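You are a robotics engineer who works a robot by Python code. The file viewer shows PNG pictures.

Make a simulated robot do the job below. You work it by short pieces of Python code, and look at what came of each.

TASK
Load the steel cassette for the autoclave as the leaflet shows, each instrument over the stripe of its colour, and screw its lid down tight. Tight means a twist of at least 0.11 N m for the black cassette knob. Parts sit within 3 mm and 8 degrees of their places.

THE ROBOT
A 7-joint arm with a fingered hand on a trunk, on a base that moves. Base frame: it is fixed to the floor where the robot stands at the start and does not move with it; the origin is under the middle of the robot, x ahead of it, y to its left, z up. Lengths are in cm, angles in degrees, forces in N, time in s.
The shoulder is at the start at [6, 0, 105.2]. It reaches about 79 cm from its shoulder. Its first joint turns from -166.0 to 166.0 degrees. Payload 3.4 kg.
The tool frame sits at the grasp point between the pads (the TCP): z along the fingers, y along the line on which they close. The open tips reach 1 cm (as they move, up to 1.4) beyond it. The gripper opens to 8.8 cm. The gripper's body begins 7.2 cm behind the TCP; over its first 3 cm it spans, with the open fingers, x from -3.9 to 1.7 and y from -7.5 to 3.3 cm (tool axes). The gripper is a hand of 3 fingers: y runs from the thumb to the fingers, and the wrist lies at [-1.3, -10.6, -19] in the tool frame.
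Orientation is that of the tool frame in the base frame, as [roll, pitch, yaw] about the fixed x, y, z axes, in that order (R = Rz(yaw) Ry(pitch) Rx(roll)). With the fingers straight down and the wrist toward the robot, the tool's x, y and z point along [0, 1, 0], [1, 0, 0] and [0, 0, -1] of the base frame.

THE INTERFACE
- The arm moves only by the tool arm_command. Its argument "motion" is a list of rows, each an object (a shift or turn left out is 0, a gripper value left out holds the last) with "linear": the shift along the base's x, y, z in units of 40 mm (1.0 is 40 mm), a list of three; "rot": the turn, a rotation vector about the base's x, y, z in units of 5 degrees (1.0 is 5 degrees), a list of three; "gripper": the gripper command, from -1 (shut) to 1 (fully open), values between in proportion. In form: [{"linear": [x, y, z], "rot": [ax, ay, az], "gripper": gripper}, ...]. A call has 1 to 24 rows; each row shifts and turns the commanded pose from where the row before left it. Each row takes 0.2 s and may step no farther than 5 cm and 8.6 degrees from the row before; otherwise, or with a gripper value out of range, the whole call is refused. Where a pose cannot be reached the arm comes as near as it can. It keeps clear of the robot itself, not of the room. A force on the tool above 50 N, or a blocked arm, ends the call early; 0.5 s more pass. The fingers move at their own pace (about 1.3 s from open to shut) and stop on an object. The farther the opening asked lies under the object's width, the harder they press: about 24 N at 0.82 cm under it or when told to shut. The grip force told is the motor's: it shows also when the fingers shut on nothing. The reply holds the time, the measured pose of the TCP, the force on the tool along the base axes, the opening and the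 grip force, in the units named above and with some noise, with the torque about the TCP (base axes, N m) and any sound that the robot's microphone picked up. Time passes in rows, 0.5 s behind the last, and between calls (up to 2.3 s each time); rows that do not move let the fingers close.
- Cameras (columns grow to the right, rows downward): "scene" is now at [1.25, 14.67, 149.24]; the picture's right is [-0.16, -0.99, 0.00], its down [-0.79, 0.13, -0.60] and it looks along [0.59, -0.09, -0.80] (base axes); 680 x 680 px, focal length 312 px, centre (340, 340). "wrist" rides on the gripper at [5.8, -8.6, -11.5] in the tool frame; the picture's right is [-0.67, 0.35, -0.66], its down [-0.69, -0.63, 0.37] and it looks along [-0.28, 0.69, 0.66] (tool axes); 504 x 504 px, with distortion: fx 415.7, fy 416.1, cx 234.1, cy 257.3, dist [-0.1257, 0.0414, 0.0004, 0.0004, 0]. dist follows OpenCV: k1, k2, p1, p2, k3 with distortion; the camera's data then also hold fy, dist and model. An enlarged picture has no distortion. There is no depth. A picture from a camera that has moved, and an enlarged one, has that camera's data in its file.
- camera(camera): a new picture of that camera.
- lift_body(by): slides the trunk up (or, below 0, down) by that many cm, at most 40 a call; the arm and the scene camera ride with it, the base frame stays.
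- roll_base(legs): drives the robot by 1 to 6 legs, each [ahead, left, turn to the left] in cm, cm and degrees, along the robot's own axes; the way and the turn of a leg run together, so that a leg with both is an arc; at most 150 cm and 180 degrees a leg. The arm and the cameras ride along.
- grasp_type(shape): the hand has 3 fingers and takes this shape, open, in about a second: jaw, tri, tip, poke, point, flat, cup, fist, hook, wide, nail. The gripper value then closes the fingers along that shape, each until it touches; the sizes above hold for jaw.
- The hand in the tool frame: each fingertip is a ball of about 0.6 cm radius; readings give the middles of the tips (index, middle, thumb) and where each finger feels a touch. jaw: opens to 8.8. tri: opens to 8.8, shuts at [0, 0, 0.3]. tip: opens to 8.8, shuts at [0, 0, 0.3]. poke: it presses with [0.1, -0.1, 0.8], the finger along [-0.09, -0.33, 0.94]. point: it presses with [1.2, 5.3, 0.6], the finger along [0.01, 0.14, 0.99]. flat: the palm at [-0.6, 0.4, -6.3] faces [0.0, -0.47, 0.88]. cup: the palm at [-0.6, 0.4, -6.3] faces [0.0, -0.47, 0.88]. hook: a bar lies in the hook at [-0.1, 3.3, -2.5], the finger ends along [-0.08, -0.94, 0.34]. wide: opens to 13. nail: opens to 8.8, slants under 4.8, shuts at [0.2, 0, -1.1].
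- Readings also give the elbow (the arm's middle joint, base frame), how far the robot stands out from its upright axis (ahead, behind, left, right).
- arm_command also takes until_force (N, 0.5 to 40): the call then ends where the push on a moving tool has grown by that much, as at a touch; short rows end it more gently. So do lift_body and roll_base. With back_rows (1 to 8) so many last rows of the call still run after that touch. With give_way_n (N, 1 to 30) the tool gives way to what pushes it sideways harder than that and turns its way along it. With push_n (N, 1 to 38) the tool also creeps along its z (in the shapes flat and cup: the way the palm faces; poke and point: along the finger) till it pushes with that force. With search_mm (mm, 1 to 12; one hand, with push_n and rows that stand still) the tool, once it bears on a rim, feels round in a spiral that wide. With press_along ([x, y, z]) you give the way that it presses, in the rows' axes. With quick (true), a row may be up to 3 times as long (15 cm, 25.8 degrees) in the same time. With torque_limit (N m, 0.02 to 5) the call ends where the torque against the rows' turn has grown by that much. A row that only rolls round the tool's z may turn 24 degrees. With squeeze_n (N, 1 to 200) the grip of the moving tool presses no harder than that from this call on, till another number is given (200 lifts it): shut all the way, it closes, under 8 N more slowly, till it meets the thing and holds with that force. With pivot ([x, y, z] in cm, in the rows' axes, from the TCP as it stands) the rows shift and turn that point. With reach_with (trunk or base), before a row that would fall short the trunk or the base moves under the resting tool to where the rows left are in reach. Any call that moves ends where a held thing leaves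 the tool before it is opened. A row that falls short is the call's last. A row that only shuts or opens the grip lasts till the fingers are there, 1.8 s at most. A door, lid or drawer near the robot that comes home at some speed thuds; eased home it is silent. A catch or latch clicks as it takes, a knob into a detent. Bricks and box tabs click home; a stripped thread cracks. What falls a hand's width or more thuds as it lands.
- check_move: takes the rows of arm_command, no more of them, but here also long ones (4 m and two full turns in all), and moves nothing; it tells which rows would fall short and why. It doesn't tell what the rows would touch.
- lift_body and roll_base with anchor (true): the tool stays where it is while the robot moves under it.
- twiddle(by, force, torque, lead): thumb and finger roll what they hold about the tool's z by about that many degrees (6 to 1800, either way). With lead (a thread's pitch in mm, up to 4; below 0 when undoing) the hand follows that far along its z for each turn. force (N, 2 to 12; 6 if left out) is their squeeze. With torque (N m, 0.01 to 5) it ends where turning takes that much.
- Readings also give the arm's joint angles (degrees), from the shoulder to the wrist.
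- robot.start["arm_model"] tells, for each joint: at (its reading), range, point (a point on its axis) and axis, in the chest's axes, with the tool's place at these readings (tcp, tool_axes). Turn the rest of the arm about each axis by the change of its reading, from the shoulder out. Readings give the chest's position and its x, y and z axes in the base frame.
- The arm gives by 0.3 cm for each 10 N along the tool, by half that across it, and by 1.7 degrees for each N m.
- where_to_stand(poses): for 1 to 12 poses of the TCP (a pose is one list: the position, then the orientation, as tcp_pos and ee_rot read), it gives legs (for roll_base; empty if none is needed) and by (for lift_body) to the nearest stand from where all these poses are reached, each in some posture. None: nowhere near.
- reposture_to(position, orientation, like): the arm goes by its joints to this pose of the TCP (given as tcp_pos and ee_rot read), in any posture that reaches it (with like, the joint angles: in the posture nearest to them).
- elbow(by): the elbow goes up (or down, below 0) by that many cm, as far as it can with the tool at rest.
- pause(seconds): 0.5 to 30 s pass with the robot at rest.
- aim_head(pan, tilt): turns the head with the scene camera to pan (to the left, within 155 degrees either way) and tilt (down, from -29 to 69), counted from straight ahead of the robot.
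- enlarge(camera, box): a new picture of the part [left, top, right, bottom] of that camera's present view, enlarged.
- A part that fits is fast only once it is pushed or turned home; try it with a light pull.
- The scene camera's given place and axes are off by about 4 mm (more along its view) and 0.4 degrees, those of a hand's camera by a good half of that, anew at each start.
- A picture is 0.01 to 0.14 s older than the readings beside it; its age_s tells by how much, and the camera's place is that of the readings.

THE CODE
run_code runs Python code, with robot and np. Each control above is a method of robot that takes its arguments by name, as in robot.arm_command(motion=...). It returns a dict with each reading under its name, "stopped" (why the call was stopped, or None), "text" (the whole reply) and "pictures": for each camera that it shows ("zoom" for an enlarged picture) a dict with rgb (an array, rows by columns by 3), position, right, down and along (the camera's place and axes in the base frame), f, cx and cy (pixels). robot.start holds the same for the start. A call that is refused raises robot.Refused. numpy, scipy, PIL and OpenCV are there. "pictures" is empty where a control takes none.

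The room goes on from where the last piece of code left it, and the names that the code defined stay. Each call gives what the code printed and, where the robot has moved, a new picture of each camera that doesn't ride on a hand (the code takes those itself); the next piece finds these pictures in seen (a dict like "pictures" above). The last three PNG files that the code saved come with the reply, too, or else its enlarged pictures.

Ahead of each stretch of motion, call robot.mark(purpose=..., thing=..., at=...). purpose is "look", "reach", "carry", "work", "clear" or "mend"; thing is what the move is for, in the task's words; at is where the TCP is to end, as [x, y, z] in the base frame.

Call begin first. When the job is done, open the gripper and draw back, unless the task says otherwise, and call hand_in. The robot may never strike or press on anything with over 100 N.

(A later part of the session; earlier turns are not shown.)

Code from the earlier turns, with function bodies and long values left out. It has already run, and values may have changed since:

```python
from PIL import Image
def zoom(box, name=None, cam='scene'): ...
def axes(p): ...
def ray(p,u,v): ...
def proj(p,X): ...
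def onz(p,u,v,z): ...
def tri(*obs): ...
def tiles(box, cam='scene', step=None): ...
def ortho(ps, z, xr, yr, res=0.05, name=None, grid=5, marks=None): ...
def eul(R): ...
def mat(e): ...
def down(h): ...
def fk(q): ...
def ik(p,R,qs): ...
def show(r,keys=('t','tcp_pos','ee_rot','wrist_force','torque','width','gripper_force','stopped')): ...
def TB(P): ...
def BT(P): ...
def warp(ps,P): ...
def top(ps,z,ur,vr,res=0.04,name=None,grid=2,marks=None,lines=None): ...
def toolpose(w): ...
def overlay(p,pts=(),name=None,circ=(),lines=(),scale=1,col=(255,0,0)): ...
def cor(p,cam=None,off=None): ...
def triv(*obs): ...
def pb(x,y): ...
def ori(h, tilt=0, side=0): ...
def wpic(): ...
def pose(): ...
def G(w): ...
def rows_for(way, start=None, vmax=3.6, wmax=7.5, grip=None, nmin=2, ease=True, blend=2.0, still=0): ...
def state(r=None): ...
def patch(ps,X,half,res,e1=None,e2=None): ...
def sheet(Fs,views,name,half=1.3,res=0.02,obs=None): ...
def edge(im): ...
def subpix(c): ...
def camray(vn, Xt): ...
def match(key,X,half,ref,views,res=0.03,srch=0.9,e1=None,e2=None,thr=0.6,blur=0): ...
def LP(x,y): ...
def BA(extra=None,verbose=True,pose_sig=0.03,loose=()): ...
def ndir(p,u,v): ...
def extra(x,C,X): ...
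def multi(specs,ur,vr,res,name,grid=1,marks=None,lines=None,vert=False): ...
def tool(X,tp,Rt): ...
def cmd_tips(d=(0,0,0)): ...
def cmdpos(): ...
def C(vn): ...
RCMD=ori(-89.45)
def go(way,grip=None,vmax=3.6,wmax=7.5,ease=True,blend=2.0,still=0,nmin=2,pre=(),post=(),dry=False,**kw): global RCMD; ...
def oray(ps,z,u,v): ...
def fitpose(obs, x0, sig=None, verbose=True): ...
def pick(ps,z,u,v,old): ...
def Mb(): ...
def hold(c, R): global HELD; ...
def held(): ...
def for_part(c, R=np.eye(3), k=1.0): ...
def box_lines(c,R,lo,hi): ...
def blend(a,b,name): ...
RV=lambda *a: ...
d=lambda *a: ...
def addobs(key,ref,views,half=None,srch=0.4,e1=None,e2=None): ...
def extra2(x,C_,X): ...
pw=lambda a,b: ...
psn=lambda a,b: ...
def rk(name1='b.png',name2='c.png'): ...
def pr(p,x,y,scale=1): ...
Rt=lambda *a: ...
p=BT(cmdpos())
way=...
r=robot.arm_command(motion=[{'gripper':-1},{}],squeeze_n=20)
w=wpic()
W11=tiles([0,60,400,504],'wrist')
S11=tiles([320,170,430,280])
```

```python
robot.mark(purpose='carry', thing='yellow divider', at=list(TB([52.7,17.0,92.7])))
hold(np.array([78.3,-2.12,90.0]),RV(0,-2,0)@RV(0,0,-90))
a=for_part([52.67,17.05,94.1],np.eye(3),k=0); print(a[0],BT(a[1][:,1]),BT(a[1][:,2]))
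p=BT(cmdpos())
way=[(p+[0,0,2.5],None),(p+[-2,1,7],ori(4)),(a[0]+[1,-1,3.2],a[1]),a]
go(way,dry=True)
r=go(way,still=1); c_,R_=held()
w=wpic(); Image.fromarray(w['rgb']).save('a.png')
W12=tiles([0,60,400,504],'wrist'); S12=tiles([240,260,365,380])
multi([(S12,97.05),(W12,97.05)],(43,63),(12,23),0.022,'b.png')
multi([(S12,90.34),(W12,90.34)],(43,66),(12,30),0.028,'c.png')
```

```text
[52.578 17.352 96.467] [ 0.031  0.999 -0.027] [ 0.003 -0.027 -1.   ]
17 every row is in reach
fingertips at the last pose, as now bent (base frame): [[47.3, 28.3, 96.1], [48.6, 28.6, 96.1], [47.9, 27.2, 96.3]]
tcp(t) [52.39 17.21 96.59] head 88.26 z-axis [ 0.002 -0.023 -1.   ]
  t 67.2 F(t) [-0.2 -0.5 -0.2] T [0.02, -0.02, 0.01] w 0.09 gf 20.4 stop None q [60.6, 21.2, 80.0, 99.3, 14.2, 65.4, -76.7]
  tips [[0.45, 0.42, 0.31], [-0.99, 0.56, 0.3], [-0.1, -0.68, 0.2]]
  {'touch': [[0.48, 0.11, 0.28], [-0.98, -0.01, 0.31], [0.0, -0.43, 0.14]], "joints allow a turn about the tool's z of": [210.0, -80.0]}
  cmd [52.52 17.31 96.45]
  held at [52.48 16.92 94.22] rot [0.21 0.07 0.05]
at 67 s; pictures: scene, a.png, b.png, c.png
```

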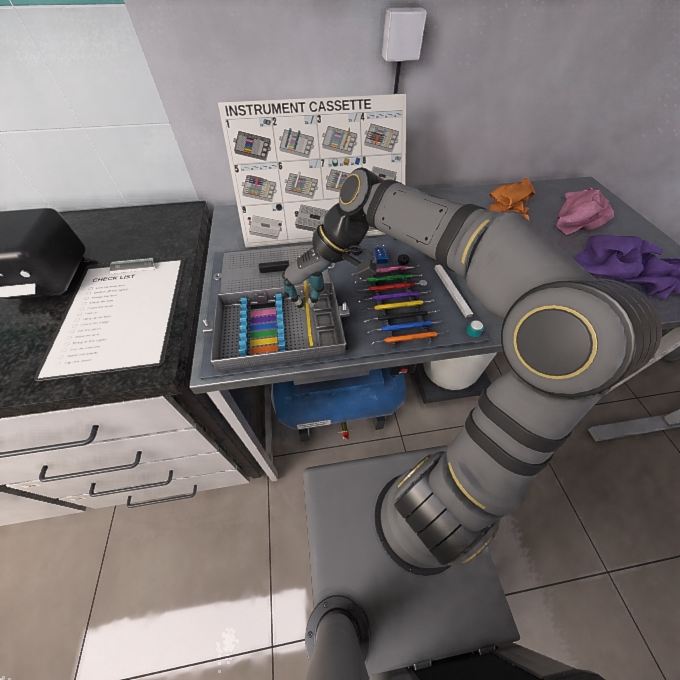

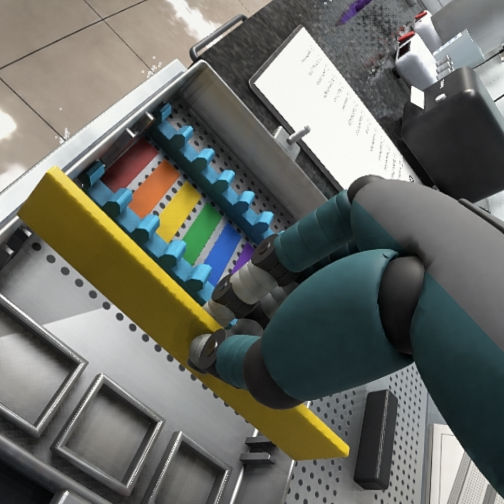

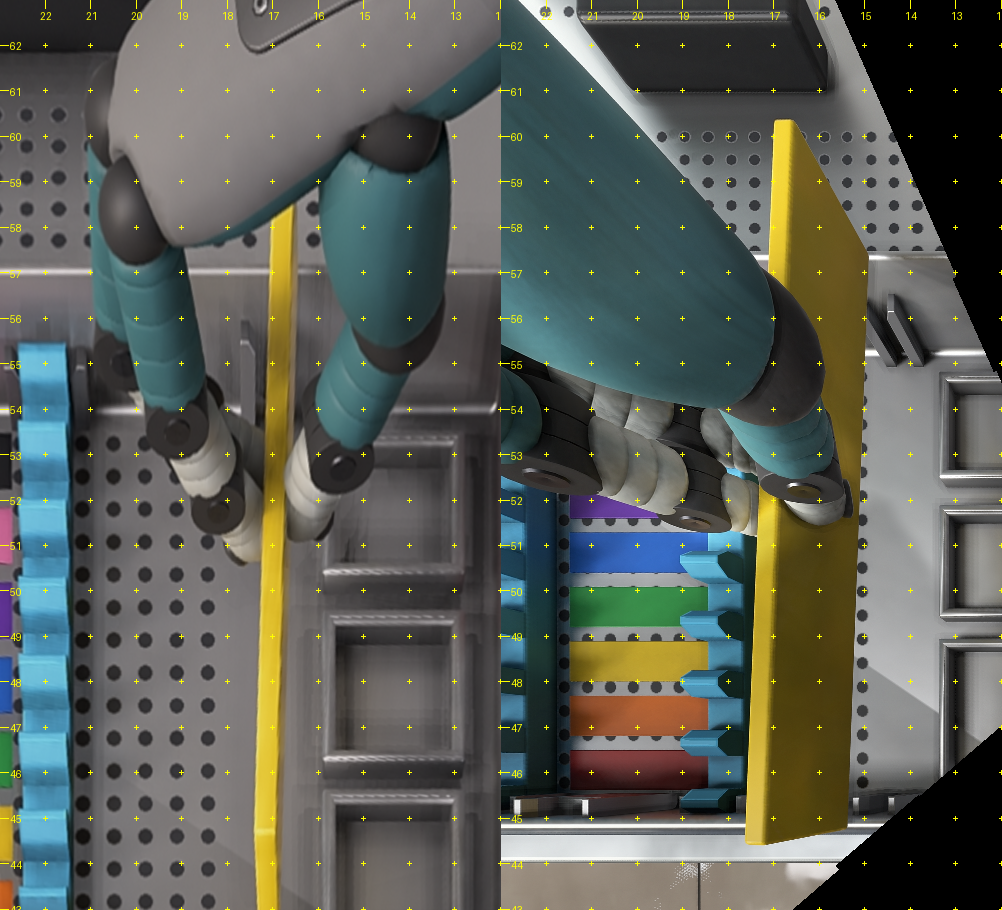

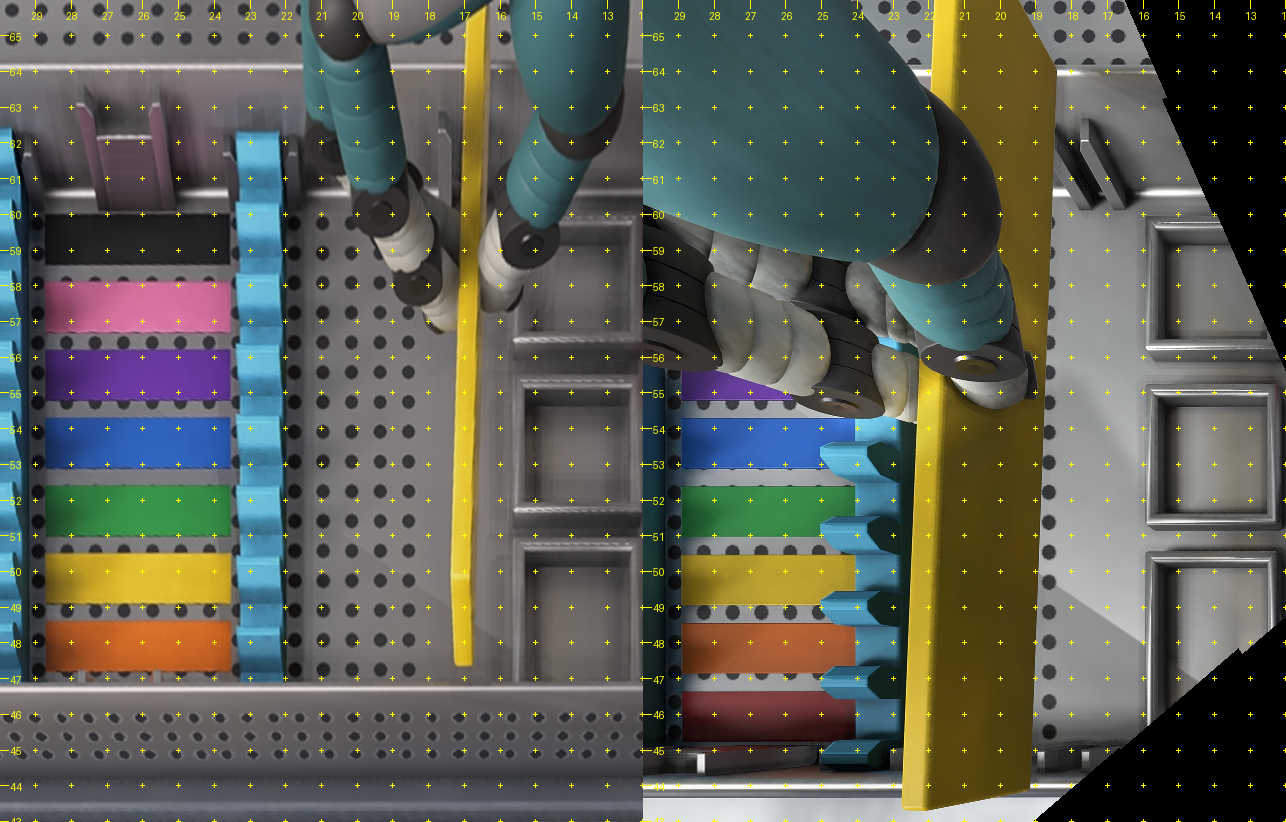

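```python
def sh(ray_,s): return (ray_[0]+np.array(s),ray_[1])
pw=lambda a,b: sh(oray(W12,97.05,63-b*.022,23-(a-500)*.022),(0,-0.2,0))
psn=lambda a,b: oray(S12,97.05,63-b*.022,23-a*.022)
psf=lambda a,b: oray(S12,90.34,66-b*.028,30-a*.028)
M=lambda a,b,c: (lambda s: np.array([a*s[0],b*s[1],c*s[2]]))
obs=[(psn(255,830),M(-1,1,1)),(psn(275,832),M(-1,-1,1)),(psn(272,240),M(0,1,1),[1,0,0]),(psn(293,240),M(0,-1,1),[1,0,0]),(psf(454,665),M(-1,1,0)),(psf(472,665),M(-1,-1,0)),
 (pw(775,120),M(1,1,1)),(pw(793,121),M(1,-1,1)),(pw(746,843),M(-1,1,1)),(pw(766,845),M(-1,-1,1)),(pw(847,828),M(-1,-1,0)),(pw(868,255),M(1,-1,0))]
c_,R_,s_=fitpose(obs,[52.5,17,94.2,0,0,0,7.92,0.22,2.95]); print(c_+R_@[7.92,0,0],c_+R_@[-7.92,0,0])
multi([(S11,92.6),('T2',92.6)],(57,63),(14,20),0.012,'a.png') if False else None
multi([('T2',92.7),('T2',90.34)],(58,63),(14,20),0.012,'a.png')
```

```text
fit [52.49 16.82 94.12 -1.83  1.44 -1.5   8.05  0.23  2.91] sd [0.02 0.02 0.03 0.44 0.19 0.11 0.03 0.01 0.03] max res 0.082
[60.406 16.606 93.924] [44.577 17.028 94.315]
at 67 s; pictures: a.png
```

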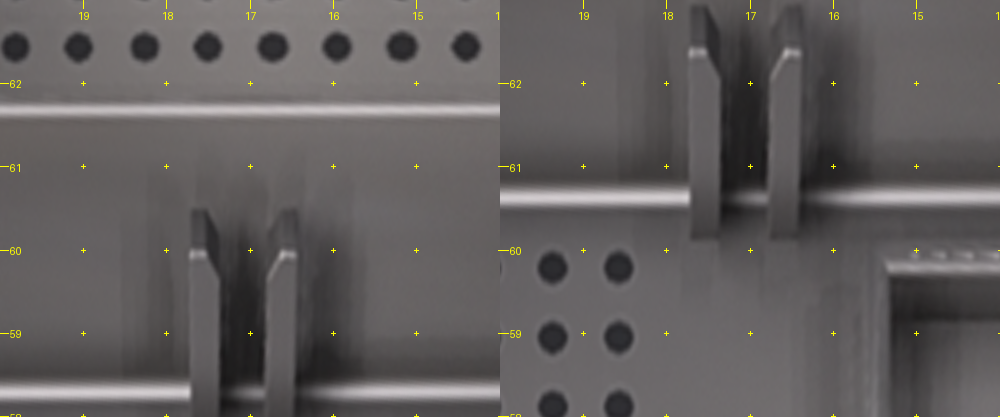

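```python
c_,R_,s_=fitpose(obs,[52.5,17,94.2,0,0,0,7.93,0.23,2.95],sig=[9,9,9,99,99,99,0.01,0.01,0.02]); hold(c_,R_)
def dv():
    c_,R_=held(); print('  ends',(c_+R_@[7.93,0,0]).round(2),(c_+R_@[-7.93,0,0]).round(2))
    L=box_lines(c_,R_,(-7.93,-.23,0),(7.93,.23,2.95))
    overlay(cor(zoom([0,130,370,500],None,'wrist')),name='b.png',lines=L,scale=2)
    overlay(cor(zoom([275,275,360,360])),name='c.png',lines=L)
a=for_part([52.66,17.06,93.85],np.eye(3),k=0.7)
r=go([a],vmax=0.3,wmax=1,ease=False,blend=0.05,still=1); dv()
```

```text
fit [52.42 16.78 94.17 -2.02  0.88 -1.79  7.94  0.23  2.94] sd [0.02 0.02 0.02 0.41 0.12 0.08 0.01 0.01 0.02] max res 0.087
tcp(t) [52.68 17.42 96.22] head 90.02 z-axis [ 0.019  0.014 -1.   ]
  t 68.2 F(t) [ 0.3 -0.4  0.2] T [0.0, 0.0, -0.02] w 0.09 gf 20.6 stop None q [60.8, 23.2, 80.4, 100.0, 14.5, 64.3, -79.4]
  tips [[0.45, 0.42, 0.31], [-0.99, 0.56, 0.3], [-0.1, -0.68, 0.2]]
  {'touch': [[0.56, 0.12, 0.36], [-1.01, 0.12, 0.33], [-0.08, -0.44, 0.25]], "joints allow a turn about the tool's z of": [60.0, -80.0]}
  cmd [52.67 17.46 96.19]
  held at [52.76 17.08 93.79] rot [ 0.11 -0.07 -0.03]
  ends [60.69 17.07 93.8 ] [44.83 17.08 93.78]
at 68 s; pictures: scene, b.png, c.png
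```

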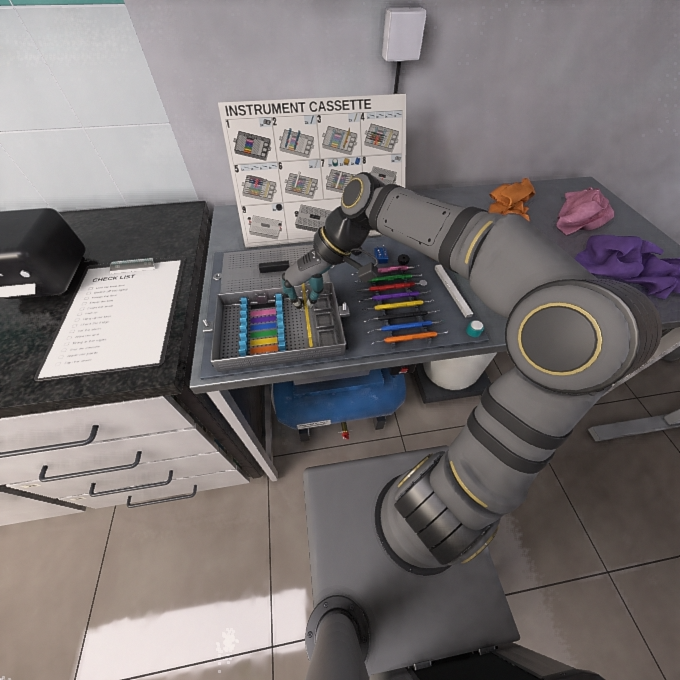

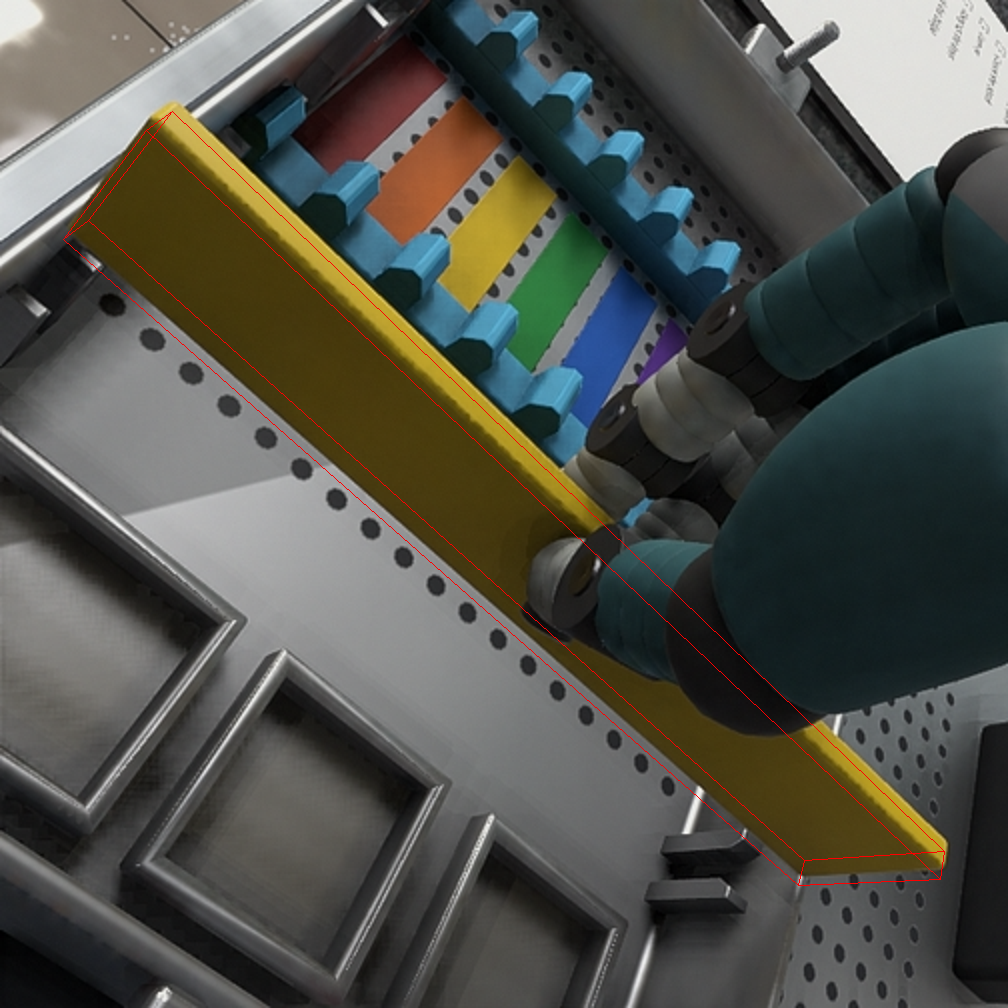

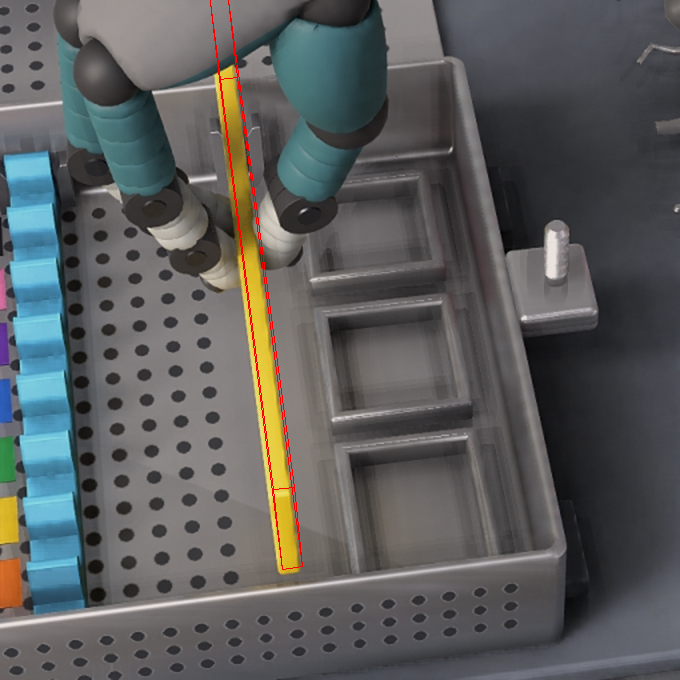

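```python
W12=tiles([0,100,400,504],'wrist'); S12=tiles([240,260,365,380])
a=np.array(top(cor(W12),93.6,(43.3,46.3),(14.5,19.5),0.01,None,0.5)); b=np.array(top(cor(W12),93.6,(59.3,62.3),(14.5,19.5),0.01,None,0.5))
c=np.array(top(cor(S12),93.6,(43.3,46.3),(14.5,19.5),0.01,None,0.5)); e=np.array(top(cor(S12),93.6,(59.3,62.3),(14.5,19.5),0.01,None,0.5))
Image.fromarray(np.hstack([np.vstack([b,a]),np.vstack([e,c])])).save('a.png')
```

```text
at 68 s; pictures: a.png
```

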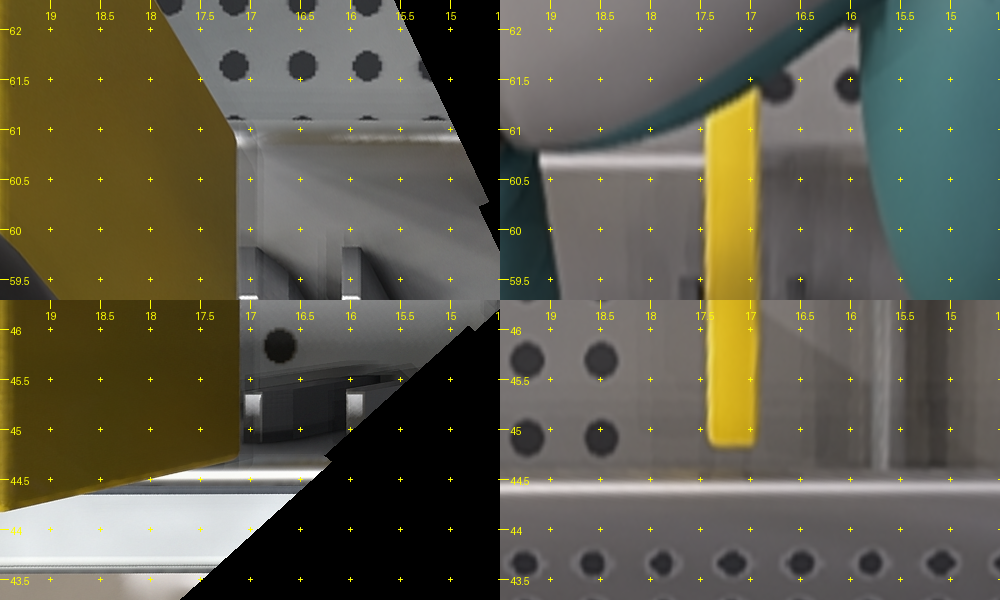

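```python
p=BT(cmdpos())
r=go([(p+[0,-0.08,-0.4],None),(p+[0,-0.1,-1.8],None)],vmax=0.35,ease=False,blend=0.05,still=1,until_force=4); dv()
```

```text
tcp(t) [52.5  17.4  94.47] head 90.13 z-axis [ 0.017  0.016 -1.   ]
  t 70.0 F(t) [0.4 0.5 0.5] T [-0.03, 0.1, 0.0] w 0.08 gf 20.3 stop None q [60.2, 24.4, 79.3, 102.3, 13.9, 61.8, -80.4]
  tips [[0.45, 0.42, 0.31], [-0.99, 0.56, 0.3], [-0.1, -0.68, 0.2]]
  {'touch': [[0.43, 0.11, 0.24], [-1.06, 0.08, 0.27], [0.03, -0.44, 0.24]], "joints allow a turn about the tool's z of": [60.0, -90.0]}
  cmd [52.67 17.38 94.39]
  held at [52.58 17.06 92.03] rot [0.21 0.05 0.09]
  ends [60.51 17.08 92.02] [44.65 17.05 92.04]
at 70 s; pictures: scene, b.png, c.png
```

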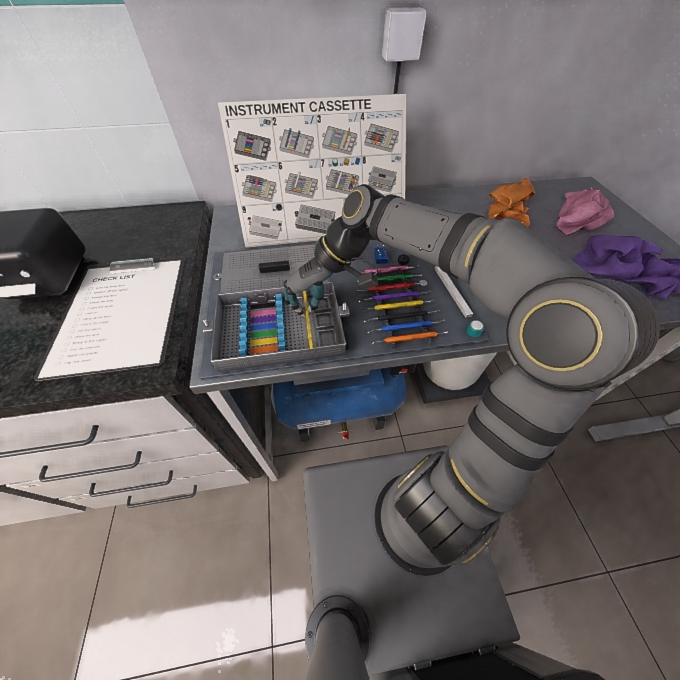

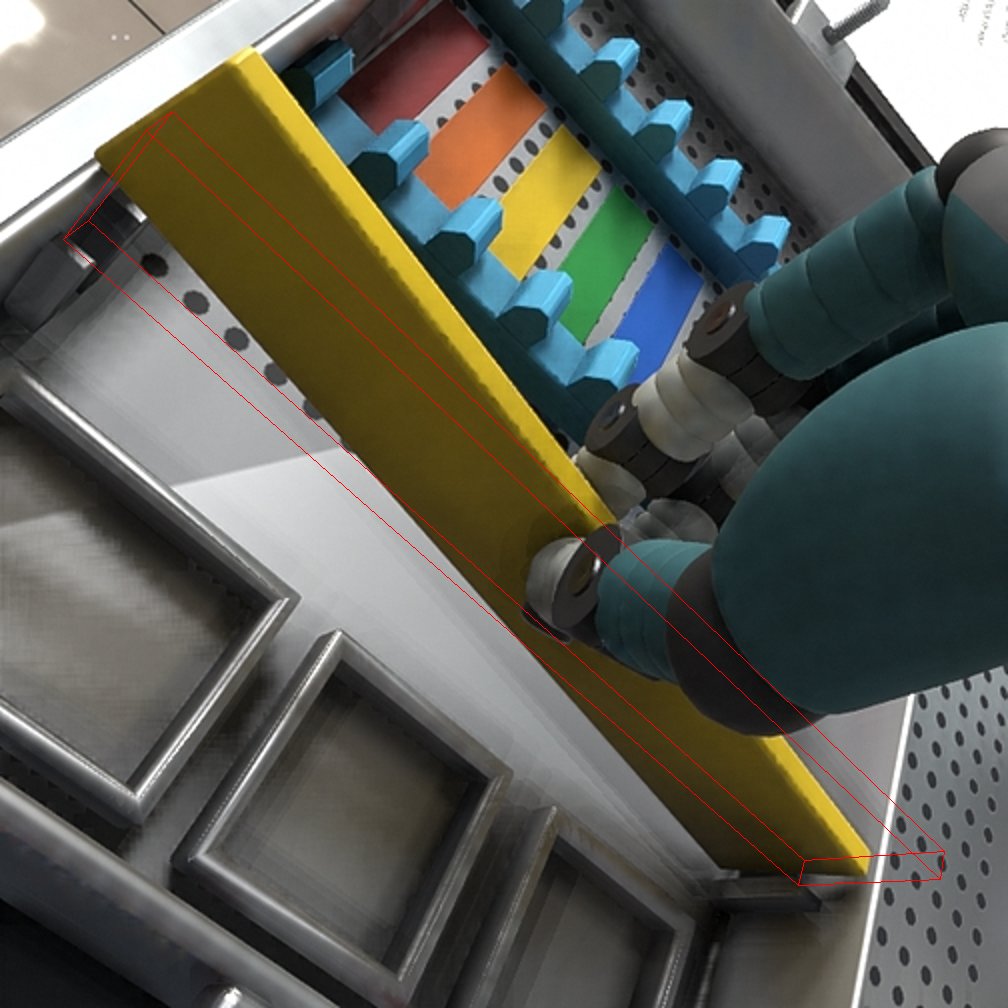

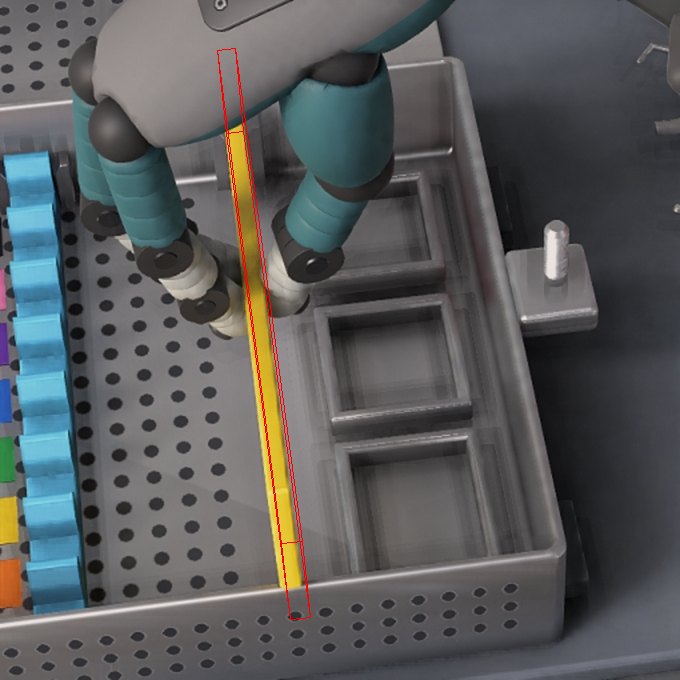

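```python
zw=zoom([0,130,370,500],None,'wrist'); zs=zoom([275,275,360,360])
S_=(0,-0.17,0)
pw=lambda a,b: sh(pr(zw,a,b,2),S_)
L_,T_,H_=7.93,0.23,2.95
obs=[(pw(253,46),[-L_,T_,H_]),(pw(230,61),[-L_,-T_,H_]),(pw(96,153),[-L_,-T_,0]),(pw(350,453),[0,-T_,0],[1,0,0]),(pw(700,852),[0,-T_,0],[1,0,0]),(pw(868,853),[L_,T_,H_]),(pw(500,372),[0,T_,H_],[1,0,0]),
 (pr(zs,269,490),[-L_,T_,H_]),(pr(zs,290,489),[-L_,-T_,H_]),(pr(zs,226,130),[0,T_,H_],[1,0,0]),(pr(zs,243,130),[0,-T_,H_],[1,0,0]),(pr(zs,279,585),[-L_,T_,0],[0,0,1]),(pr(zs,300,585),[-L_,-T_,0],[0,0,1])]
c_,R_,s_=fitpose(obs,[52.3,17,92,0,11,0]); hold(c_,R_)
for q in ([-L_,0,0],[L_,0,0],[L_,0,H_]): print(c_+R_@q)
W12=tiles([0,100,400,504],'wrist')
a=np.array(top(cor(W12),93.6,(43.3,46.3),(14.5,19.5),0.01,None,0.5)); b=np.array(top(cor(W12),93.6,(59.3,62.3),(14.5,19.5),0.01,None,0.5))
Image.fromarray(np.vstack([b,a])).save('a.png')
```

```text
fit [52.1  17.08 92.04 -0.48 11.33 -0.51] sd [0.02 0.02 0.02 0.43 0.14 0.09] max res 0.082
[44.325 17.153 93.599]
[59.875 17.001 90.484]
[60.454 17.023 93.376]
at 70 s; pictures: a.png
```

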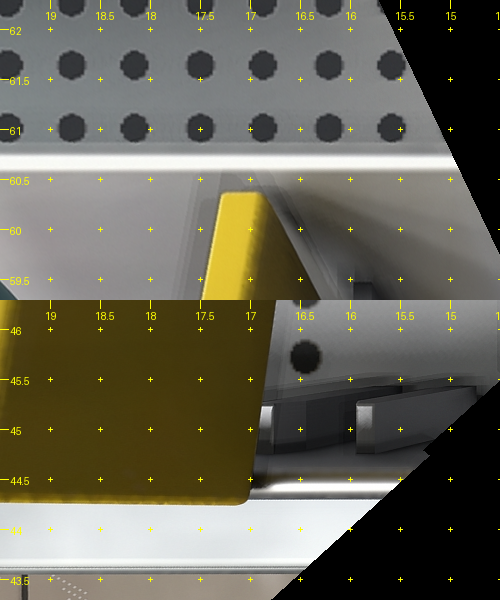

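```python
robot.mark(purpose='mend', thing='yellow divider', at=list(TB([52.5,17.4,92.7])))
def by_corner(P,pitch,q):
    R=RV(0,pitch,0); return np.array(P)-R@np.array(q),R
a=for_part(*by_corner([44.4,17.1,93.75],5,[-L_,0,0]),k=0.9)
r=go([a],vmax=0.3,wmax=2,ease=False,blend=0.05,until_force=4); c_,R_=held(); print(c_+R_@[-L_,0,0])
p=BT(cmdpos())
r=go([(p+[0.55,0,0],None)],vmax=0.08,ease=False,blend=0.02,until_force=2); dv()
W12=tiles([0,100,400,504],'wrist')
a=np.array(top(cor(W12),93.6,(43.3,46.3),(14.5,19.5),0.01,None,0.5)); b=np.array(top(cor(W12),93.6,(59.3,62.3),(14.5,19.5),0.01,None,0.5))
Image.fromarray(np.vstack([b,a])).save('a.png')
```

```text
tcp(t) [52.4  17.42 95.38] head 90.79 z-axis [ 0.127  0.02  -0.992]
  t 71.2 F(t) [ 0.1 -0.3  0.1] T [0.0, 0.07, -0.02] w 0.08 gf 20.0 stop None q [70.9, 20.9, 88.7, 106.4, 17.0, 57.8, -85.8]
  tips [[0.45, 0.42, 0.31], [-0.99, 0.56, 0.3], [-0.1, -0.68, 0.2]]
  {'touch': [[0.52, 0.12, 0.2], [-0.98, 0.13, 0.37], [0.03, -0.42, 0.22]], "joints allow a turn about the tool's z of": [50.0, -120.0]}
  cmd [52.59 17.4  95.42]
  held at [52.27 17.1  92.93] rot [-0.29  4.99  0.03]
[44.371 17.099 93.618]
tcp(t) [52.77 17.46 95.36] head 90.89 z-axis [ 0.133  0.02  -0.991]
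  t 73.0 F(t) [-2.4 -0.8  0.3] T [0.03, 0.01, 0.02] w 0.08 gf 19.7 stop stopped in row 7: the force on the tool changed by as much as was asked; the commanded pose now lies on the row's line, as far along as the tool got q [69.7, 21.2, 87.8, 105.9, 16.5, 57.6, -85.8]
  tips [[0.45, 0.42, 0.31], [-0.99, 0.56, 0.3], [0.12, -0.69, 0.23]]
  {'touch': [[0.45, 0.08, 0.24], [-1.01, 0.16, 0.31], [-0.02, -0.41, 0.17]], "joints allow a turn about the tool's z of": [50.0, -120.0], 'stopped in row 7': "the force on the tool changed by as much as was asked; the commanded pose now lies on the row's line, as far along as the tool got"}
  cmd [52.93 17.41 95.44]
  held at [52.65 17.14 92.91] rot [-0.33  4.62  0.12]
  ends [60.56 17.15 92.27] [44.75 17.12 93.55]
at 73 s; pictures: scene, b.png, c.png, a.png
```

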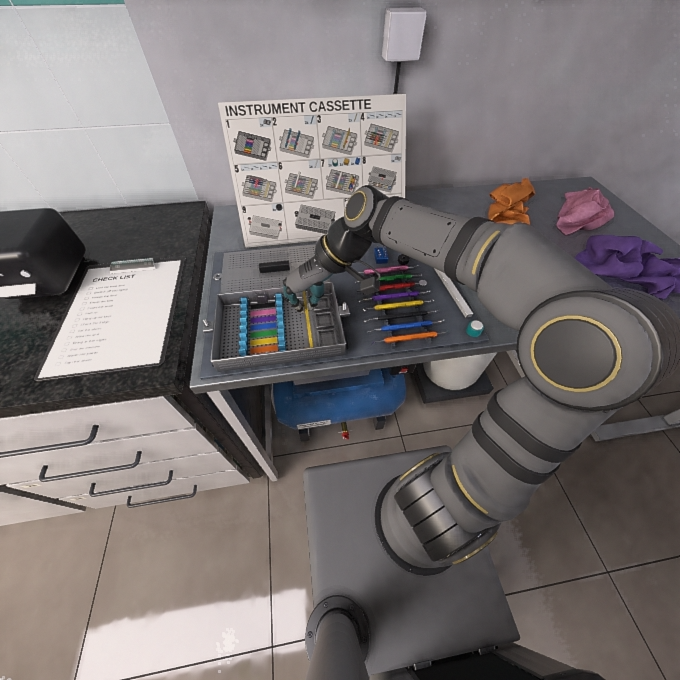

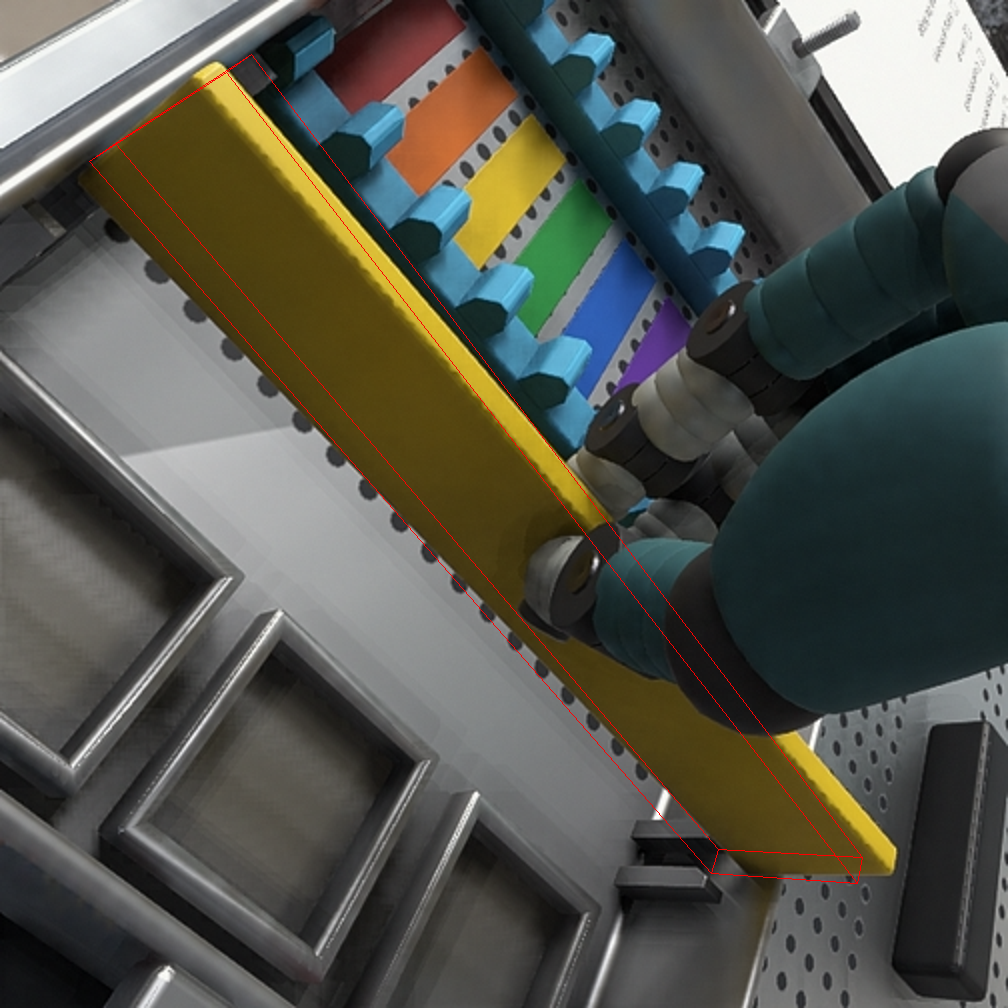

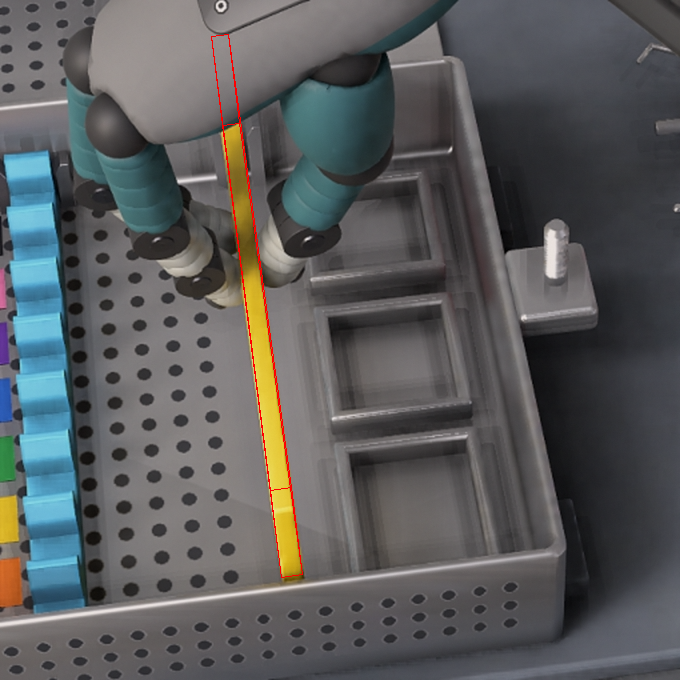

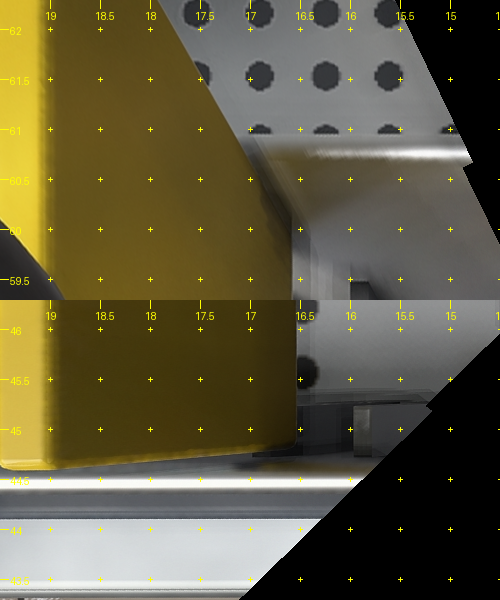

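```python
zw=zoom([0,130,370,500],None,'wrist'); zs=zoom([275,275,360,360])
pw=lambda a,b: sh(pr(zw,a,b,2),S_)
obs=[(pw(218,62),[-L_,T_,H_]),(pw(194,77),[-L_,-T_,H_]),(pw(78,182),[-L_,-T_,0]),(pw(350,472),[0,-T_,0],[1,0,0]),(pw(650,780),[0,-T_,0],[1,0,0]),(pw(897,849),[L_,T_,H_]),(pw(892,874),[L_,-T_,H_]),(pw(500,390),[0,T_,H_],[1,0,0]),
 (pr(zs,272,511),[-L_,T_,H_]),(pr(zs,293,509),[-L_,-T_,H_]),(pr(zs,222,130),[0,T_,H_],[1,0,0]),(pr(zs,240,130),[0,-T_,H_],[1,0,0]),(pr(zs,281,575),[-L_,T_,0],[0,0,1]),(pr(zs,302,575),[-L_,-T_,0],[0,0,1])]
c_,R_,s_=fitpose(obs,[52.6,17,92.9,0,0,0]); hold(c_,R_)
for q in ([-L_,0,0],[L_,0,0],[L_,0,H_]): print(c_+R_@q)
```

```text
fit [52.79 17.05 92.89 -2.15 -0.16 -0.11] sd [0.02 0.02 0.02 0.44 0.12 0.09] max res 0.068
[44.861 17.066 92.872]
[60.721 17.037 92.915]
[60.713 17.147 95.863]
at 73 s; pictures: 1221_zoom.png, 1222_zoom.png
```

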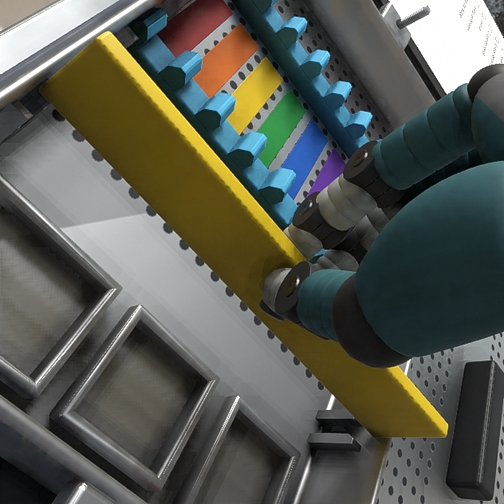

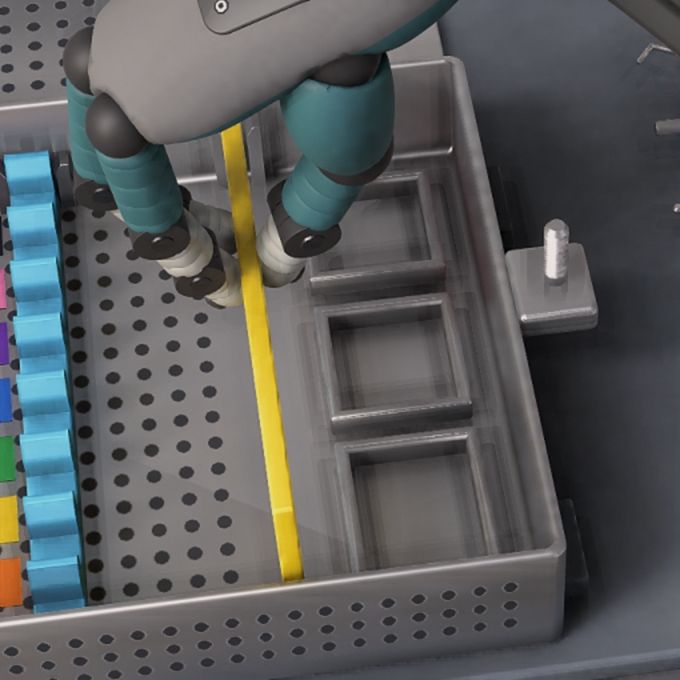

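```python
robot.mark(purpose='carry', thing='yellow divider', at=list(TB([52.7,17.4,92.8])))
p=BT(cmdpos())
r=go([(p+[-0.1,-0.05,-0.2],Rt(1.2,0,0)@RCMD),(p+[-0.1,-0.07,-3.0],None)],vmax=0.35,wmax=1.5,ease=False,blend=0.05,until_force=6); dv()
```

```text
tcp(t) [52.64 17.24 92.77] head 90.84 z-axis [ 0.129  0.047 -0.99 ]
  t 75.6 F(t) [-1.9 -0.5  2.3] T [-0.01, 0.02, 0.04] w 0.09 gf 19.6 stop stopped in row 9: the force on the tool changed by as much as was asked; the commanded pose now lies on the row's line, as far along as the tool got q [67.9, 24.3, 85.1, 109.6, 16.0, 53.1, -88.2]
  tips [[0.45, 0.41, 0.34], [-0.99, 0.56, 0.3], [-0.06, -0.68, 0.16]]
  {'touch': [[0.38, 0.07, 0.37], [-1.02, 0.09, 0.34], [0.02, -0.34, 0.21]], "joints allow a turn about the tool's z of": [50.0, -130.0], 'stopped in row 9': "the force on the tool changed by as much as was asked; the commanded pose now lies on the row's line, as far along as the tool got"}
  cmd [52.84 17.36 92.66]
  held at [52.65 16.9  90.28] rot [-0.57  0.07 -0.15]
  ends [60.58 16.88 90.28] [44.72 16.92 90.29]
at 76 s; pictures: scene, b.png, c.png
```

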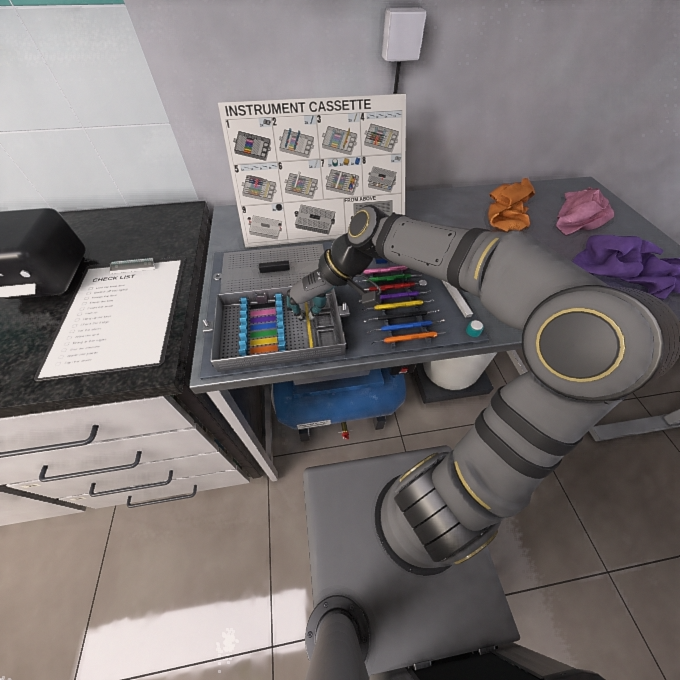

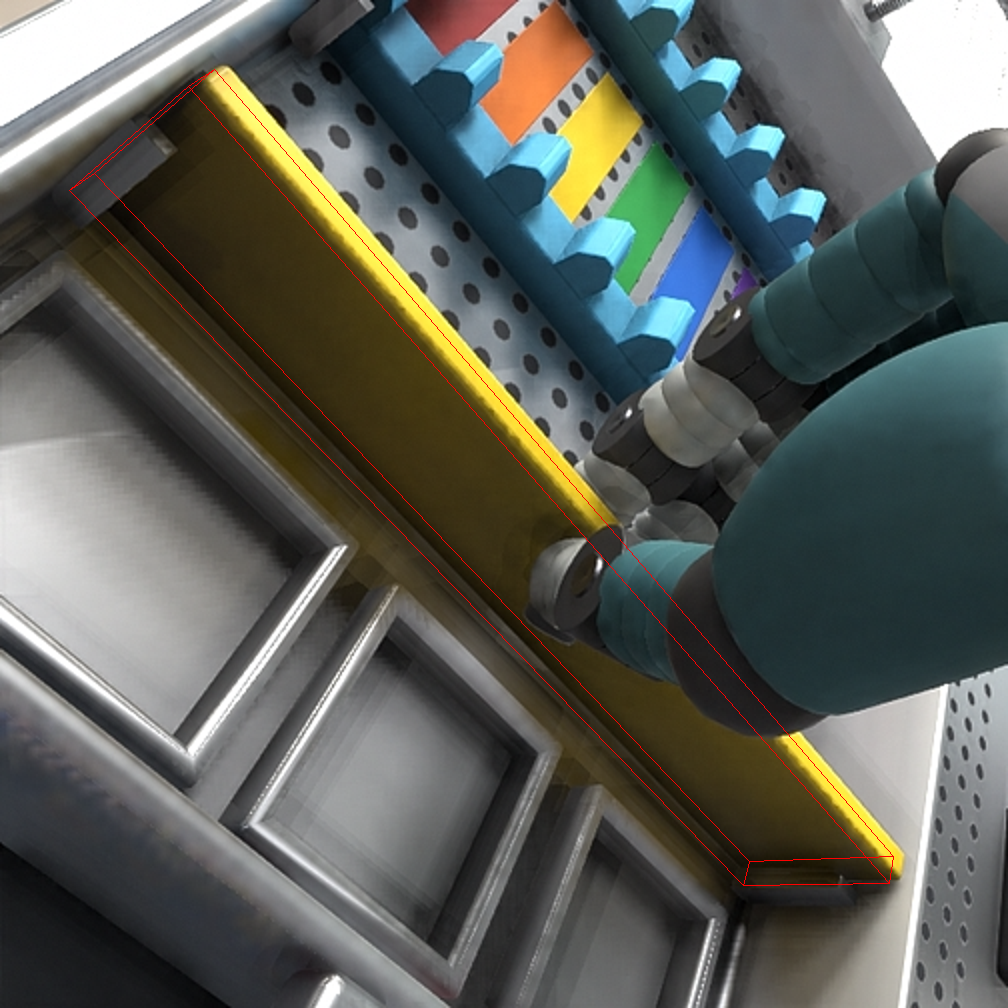

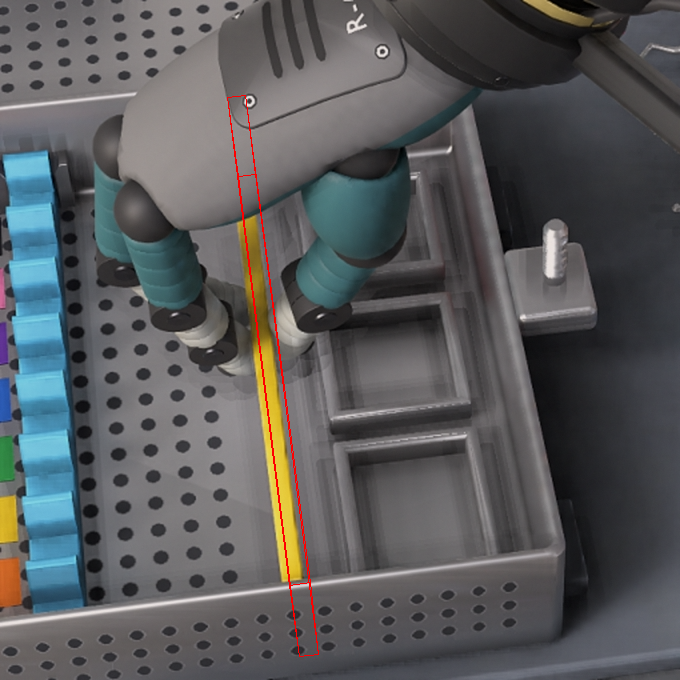

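```python
multi([('T2',91.42),('W2',91.42)],(44,67.5),(-11,7),0.027,'a.png')
multi([('W4',91.42),('W3',91.42)],(56,64),(-11,-1),0.015,'b.png')
multi([('W5',91.42)],(44,68),(-11,8),0.025,'c.png')
```

```text
at 76 s; pictures: a.png, b.png, c.png
```

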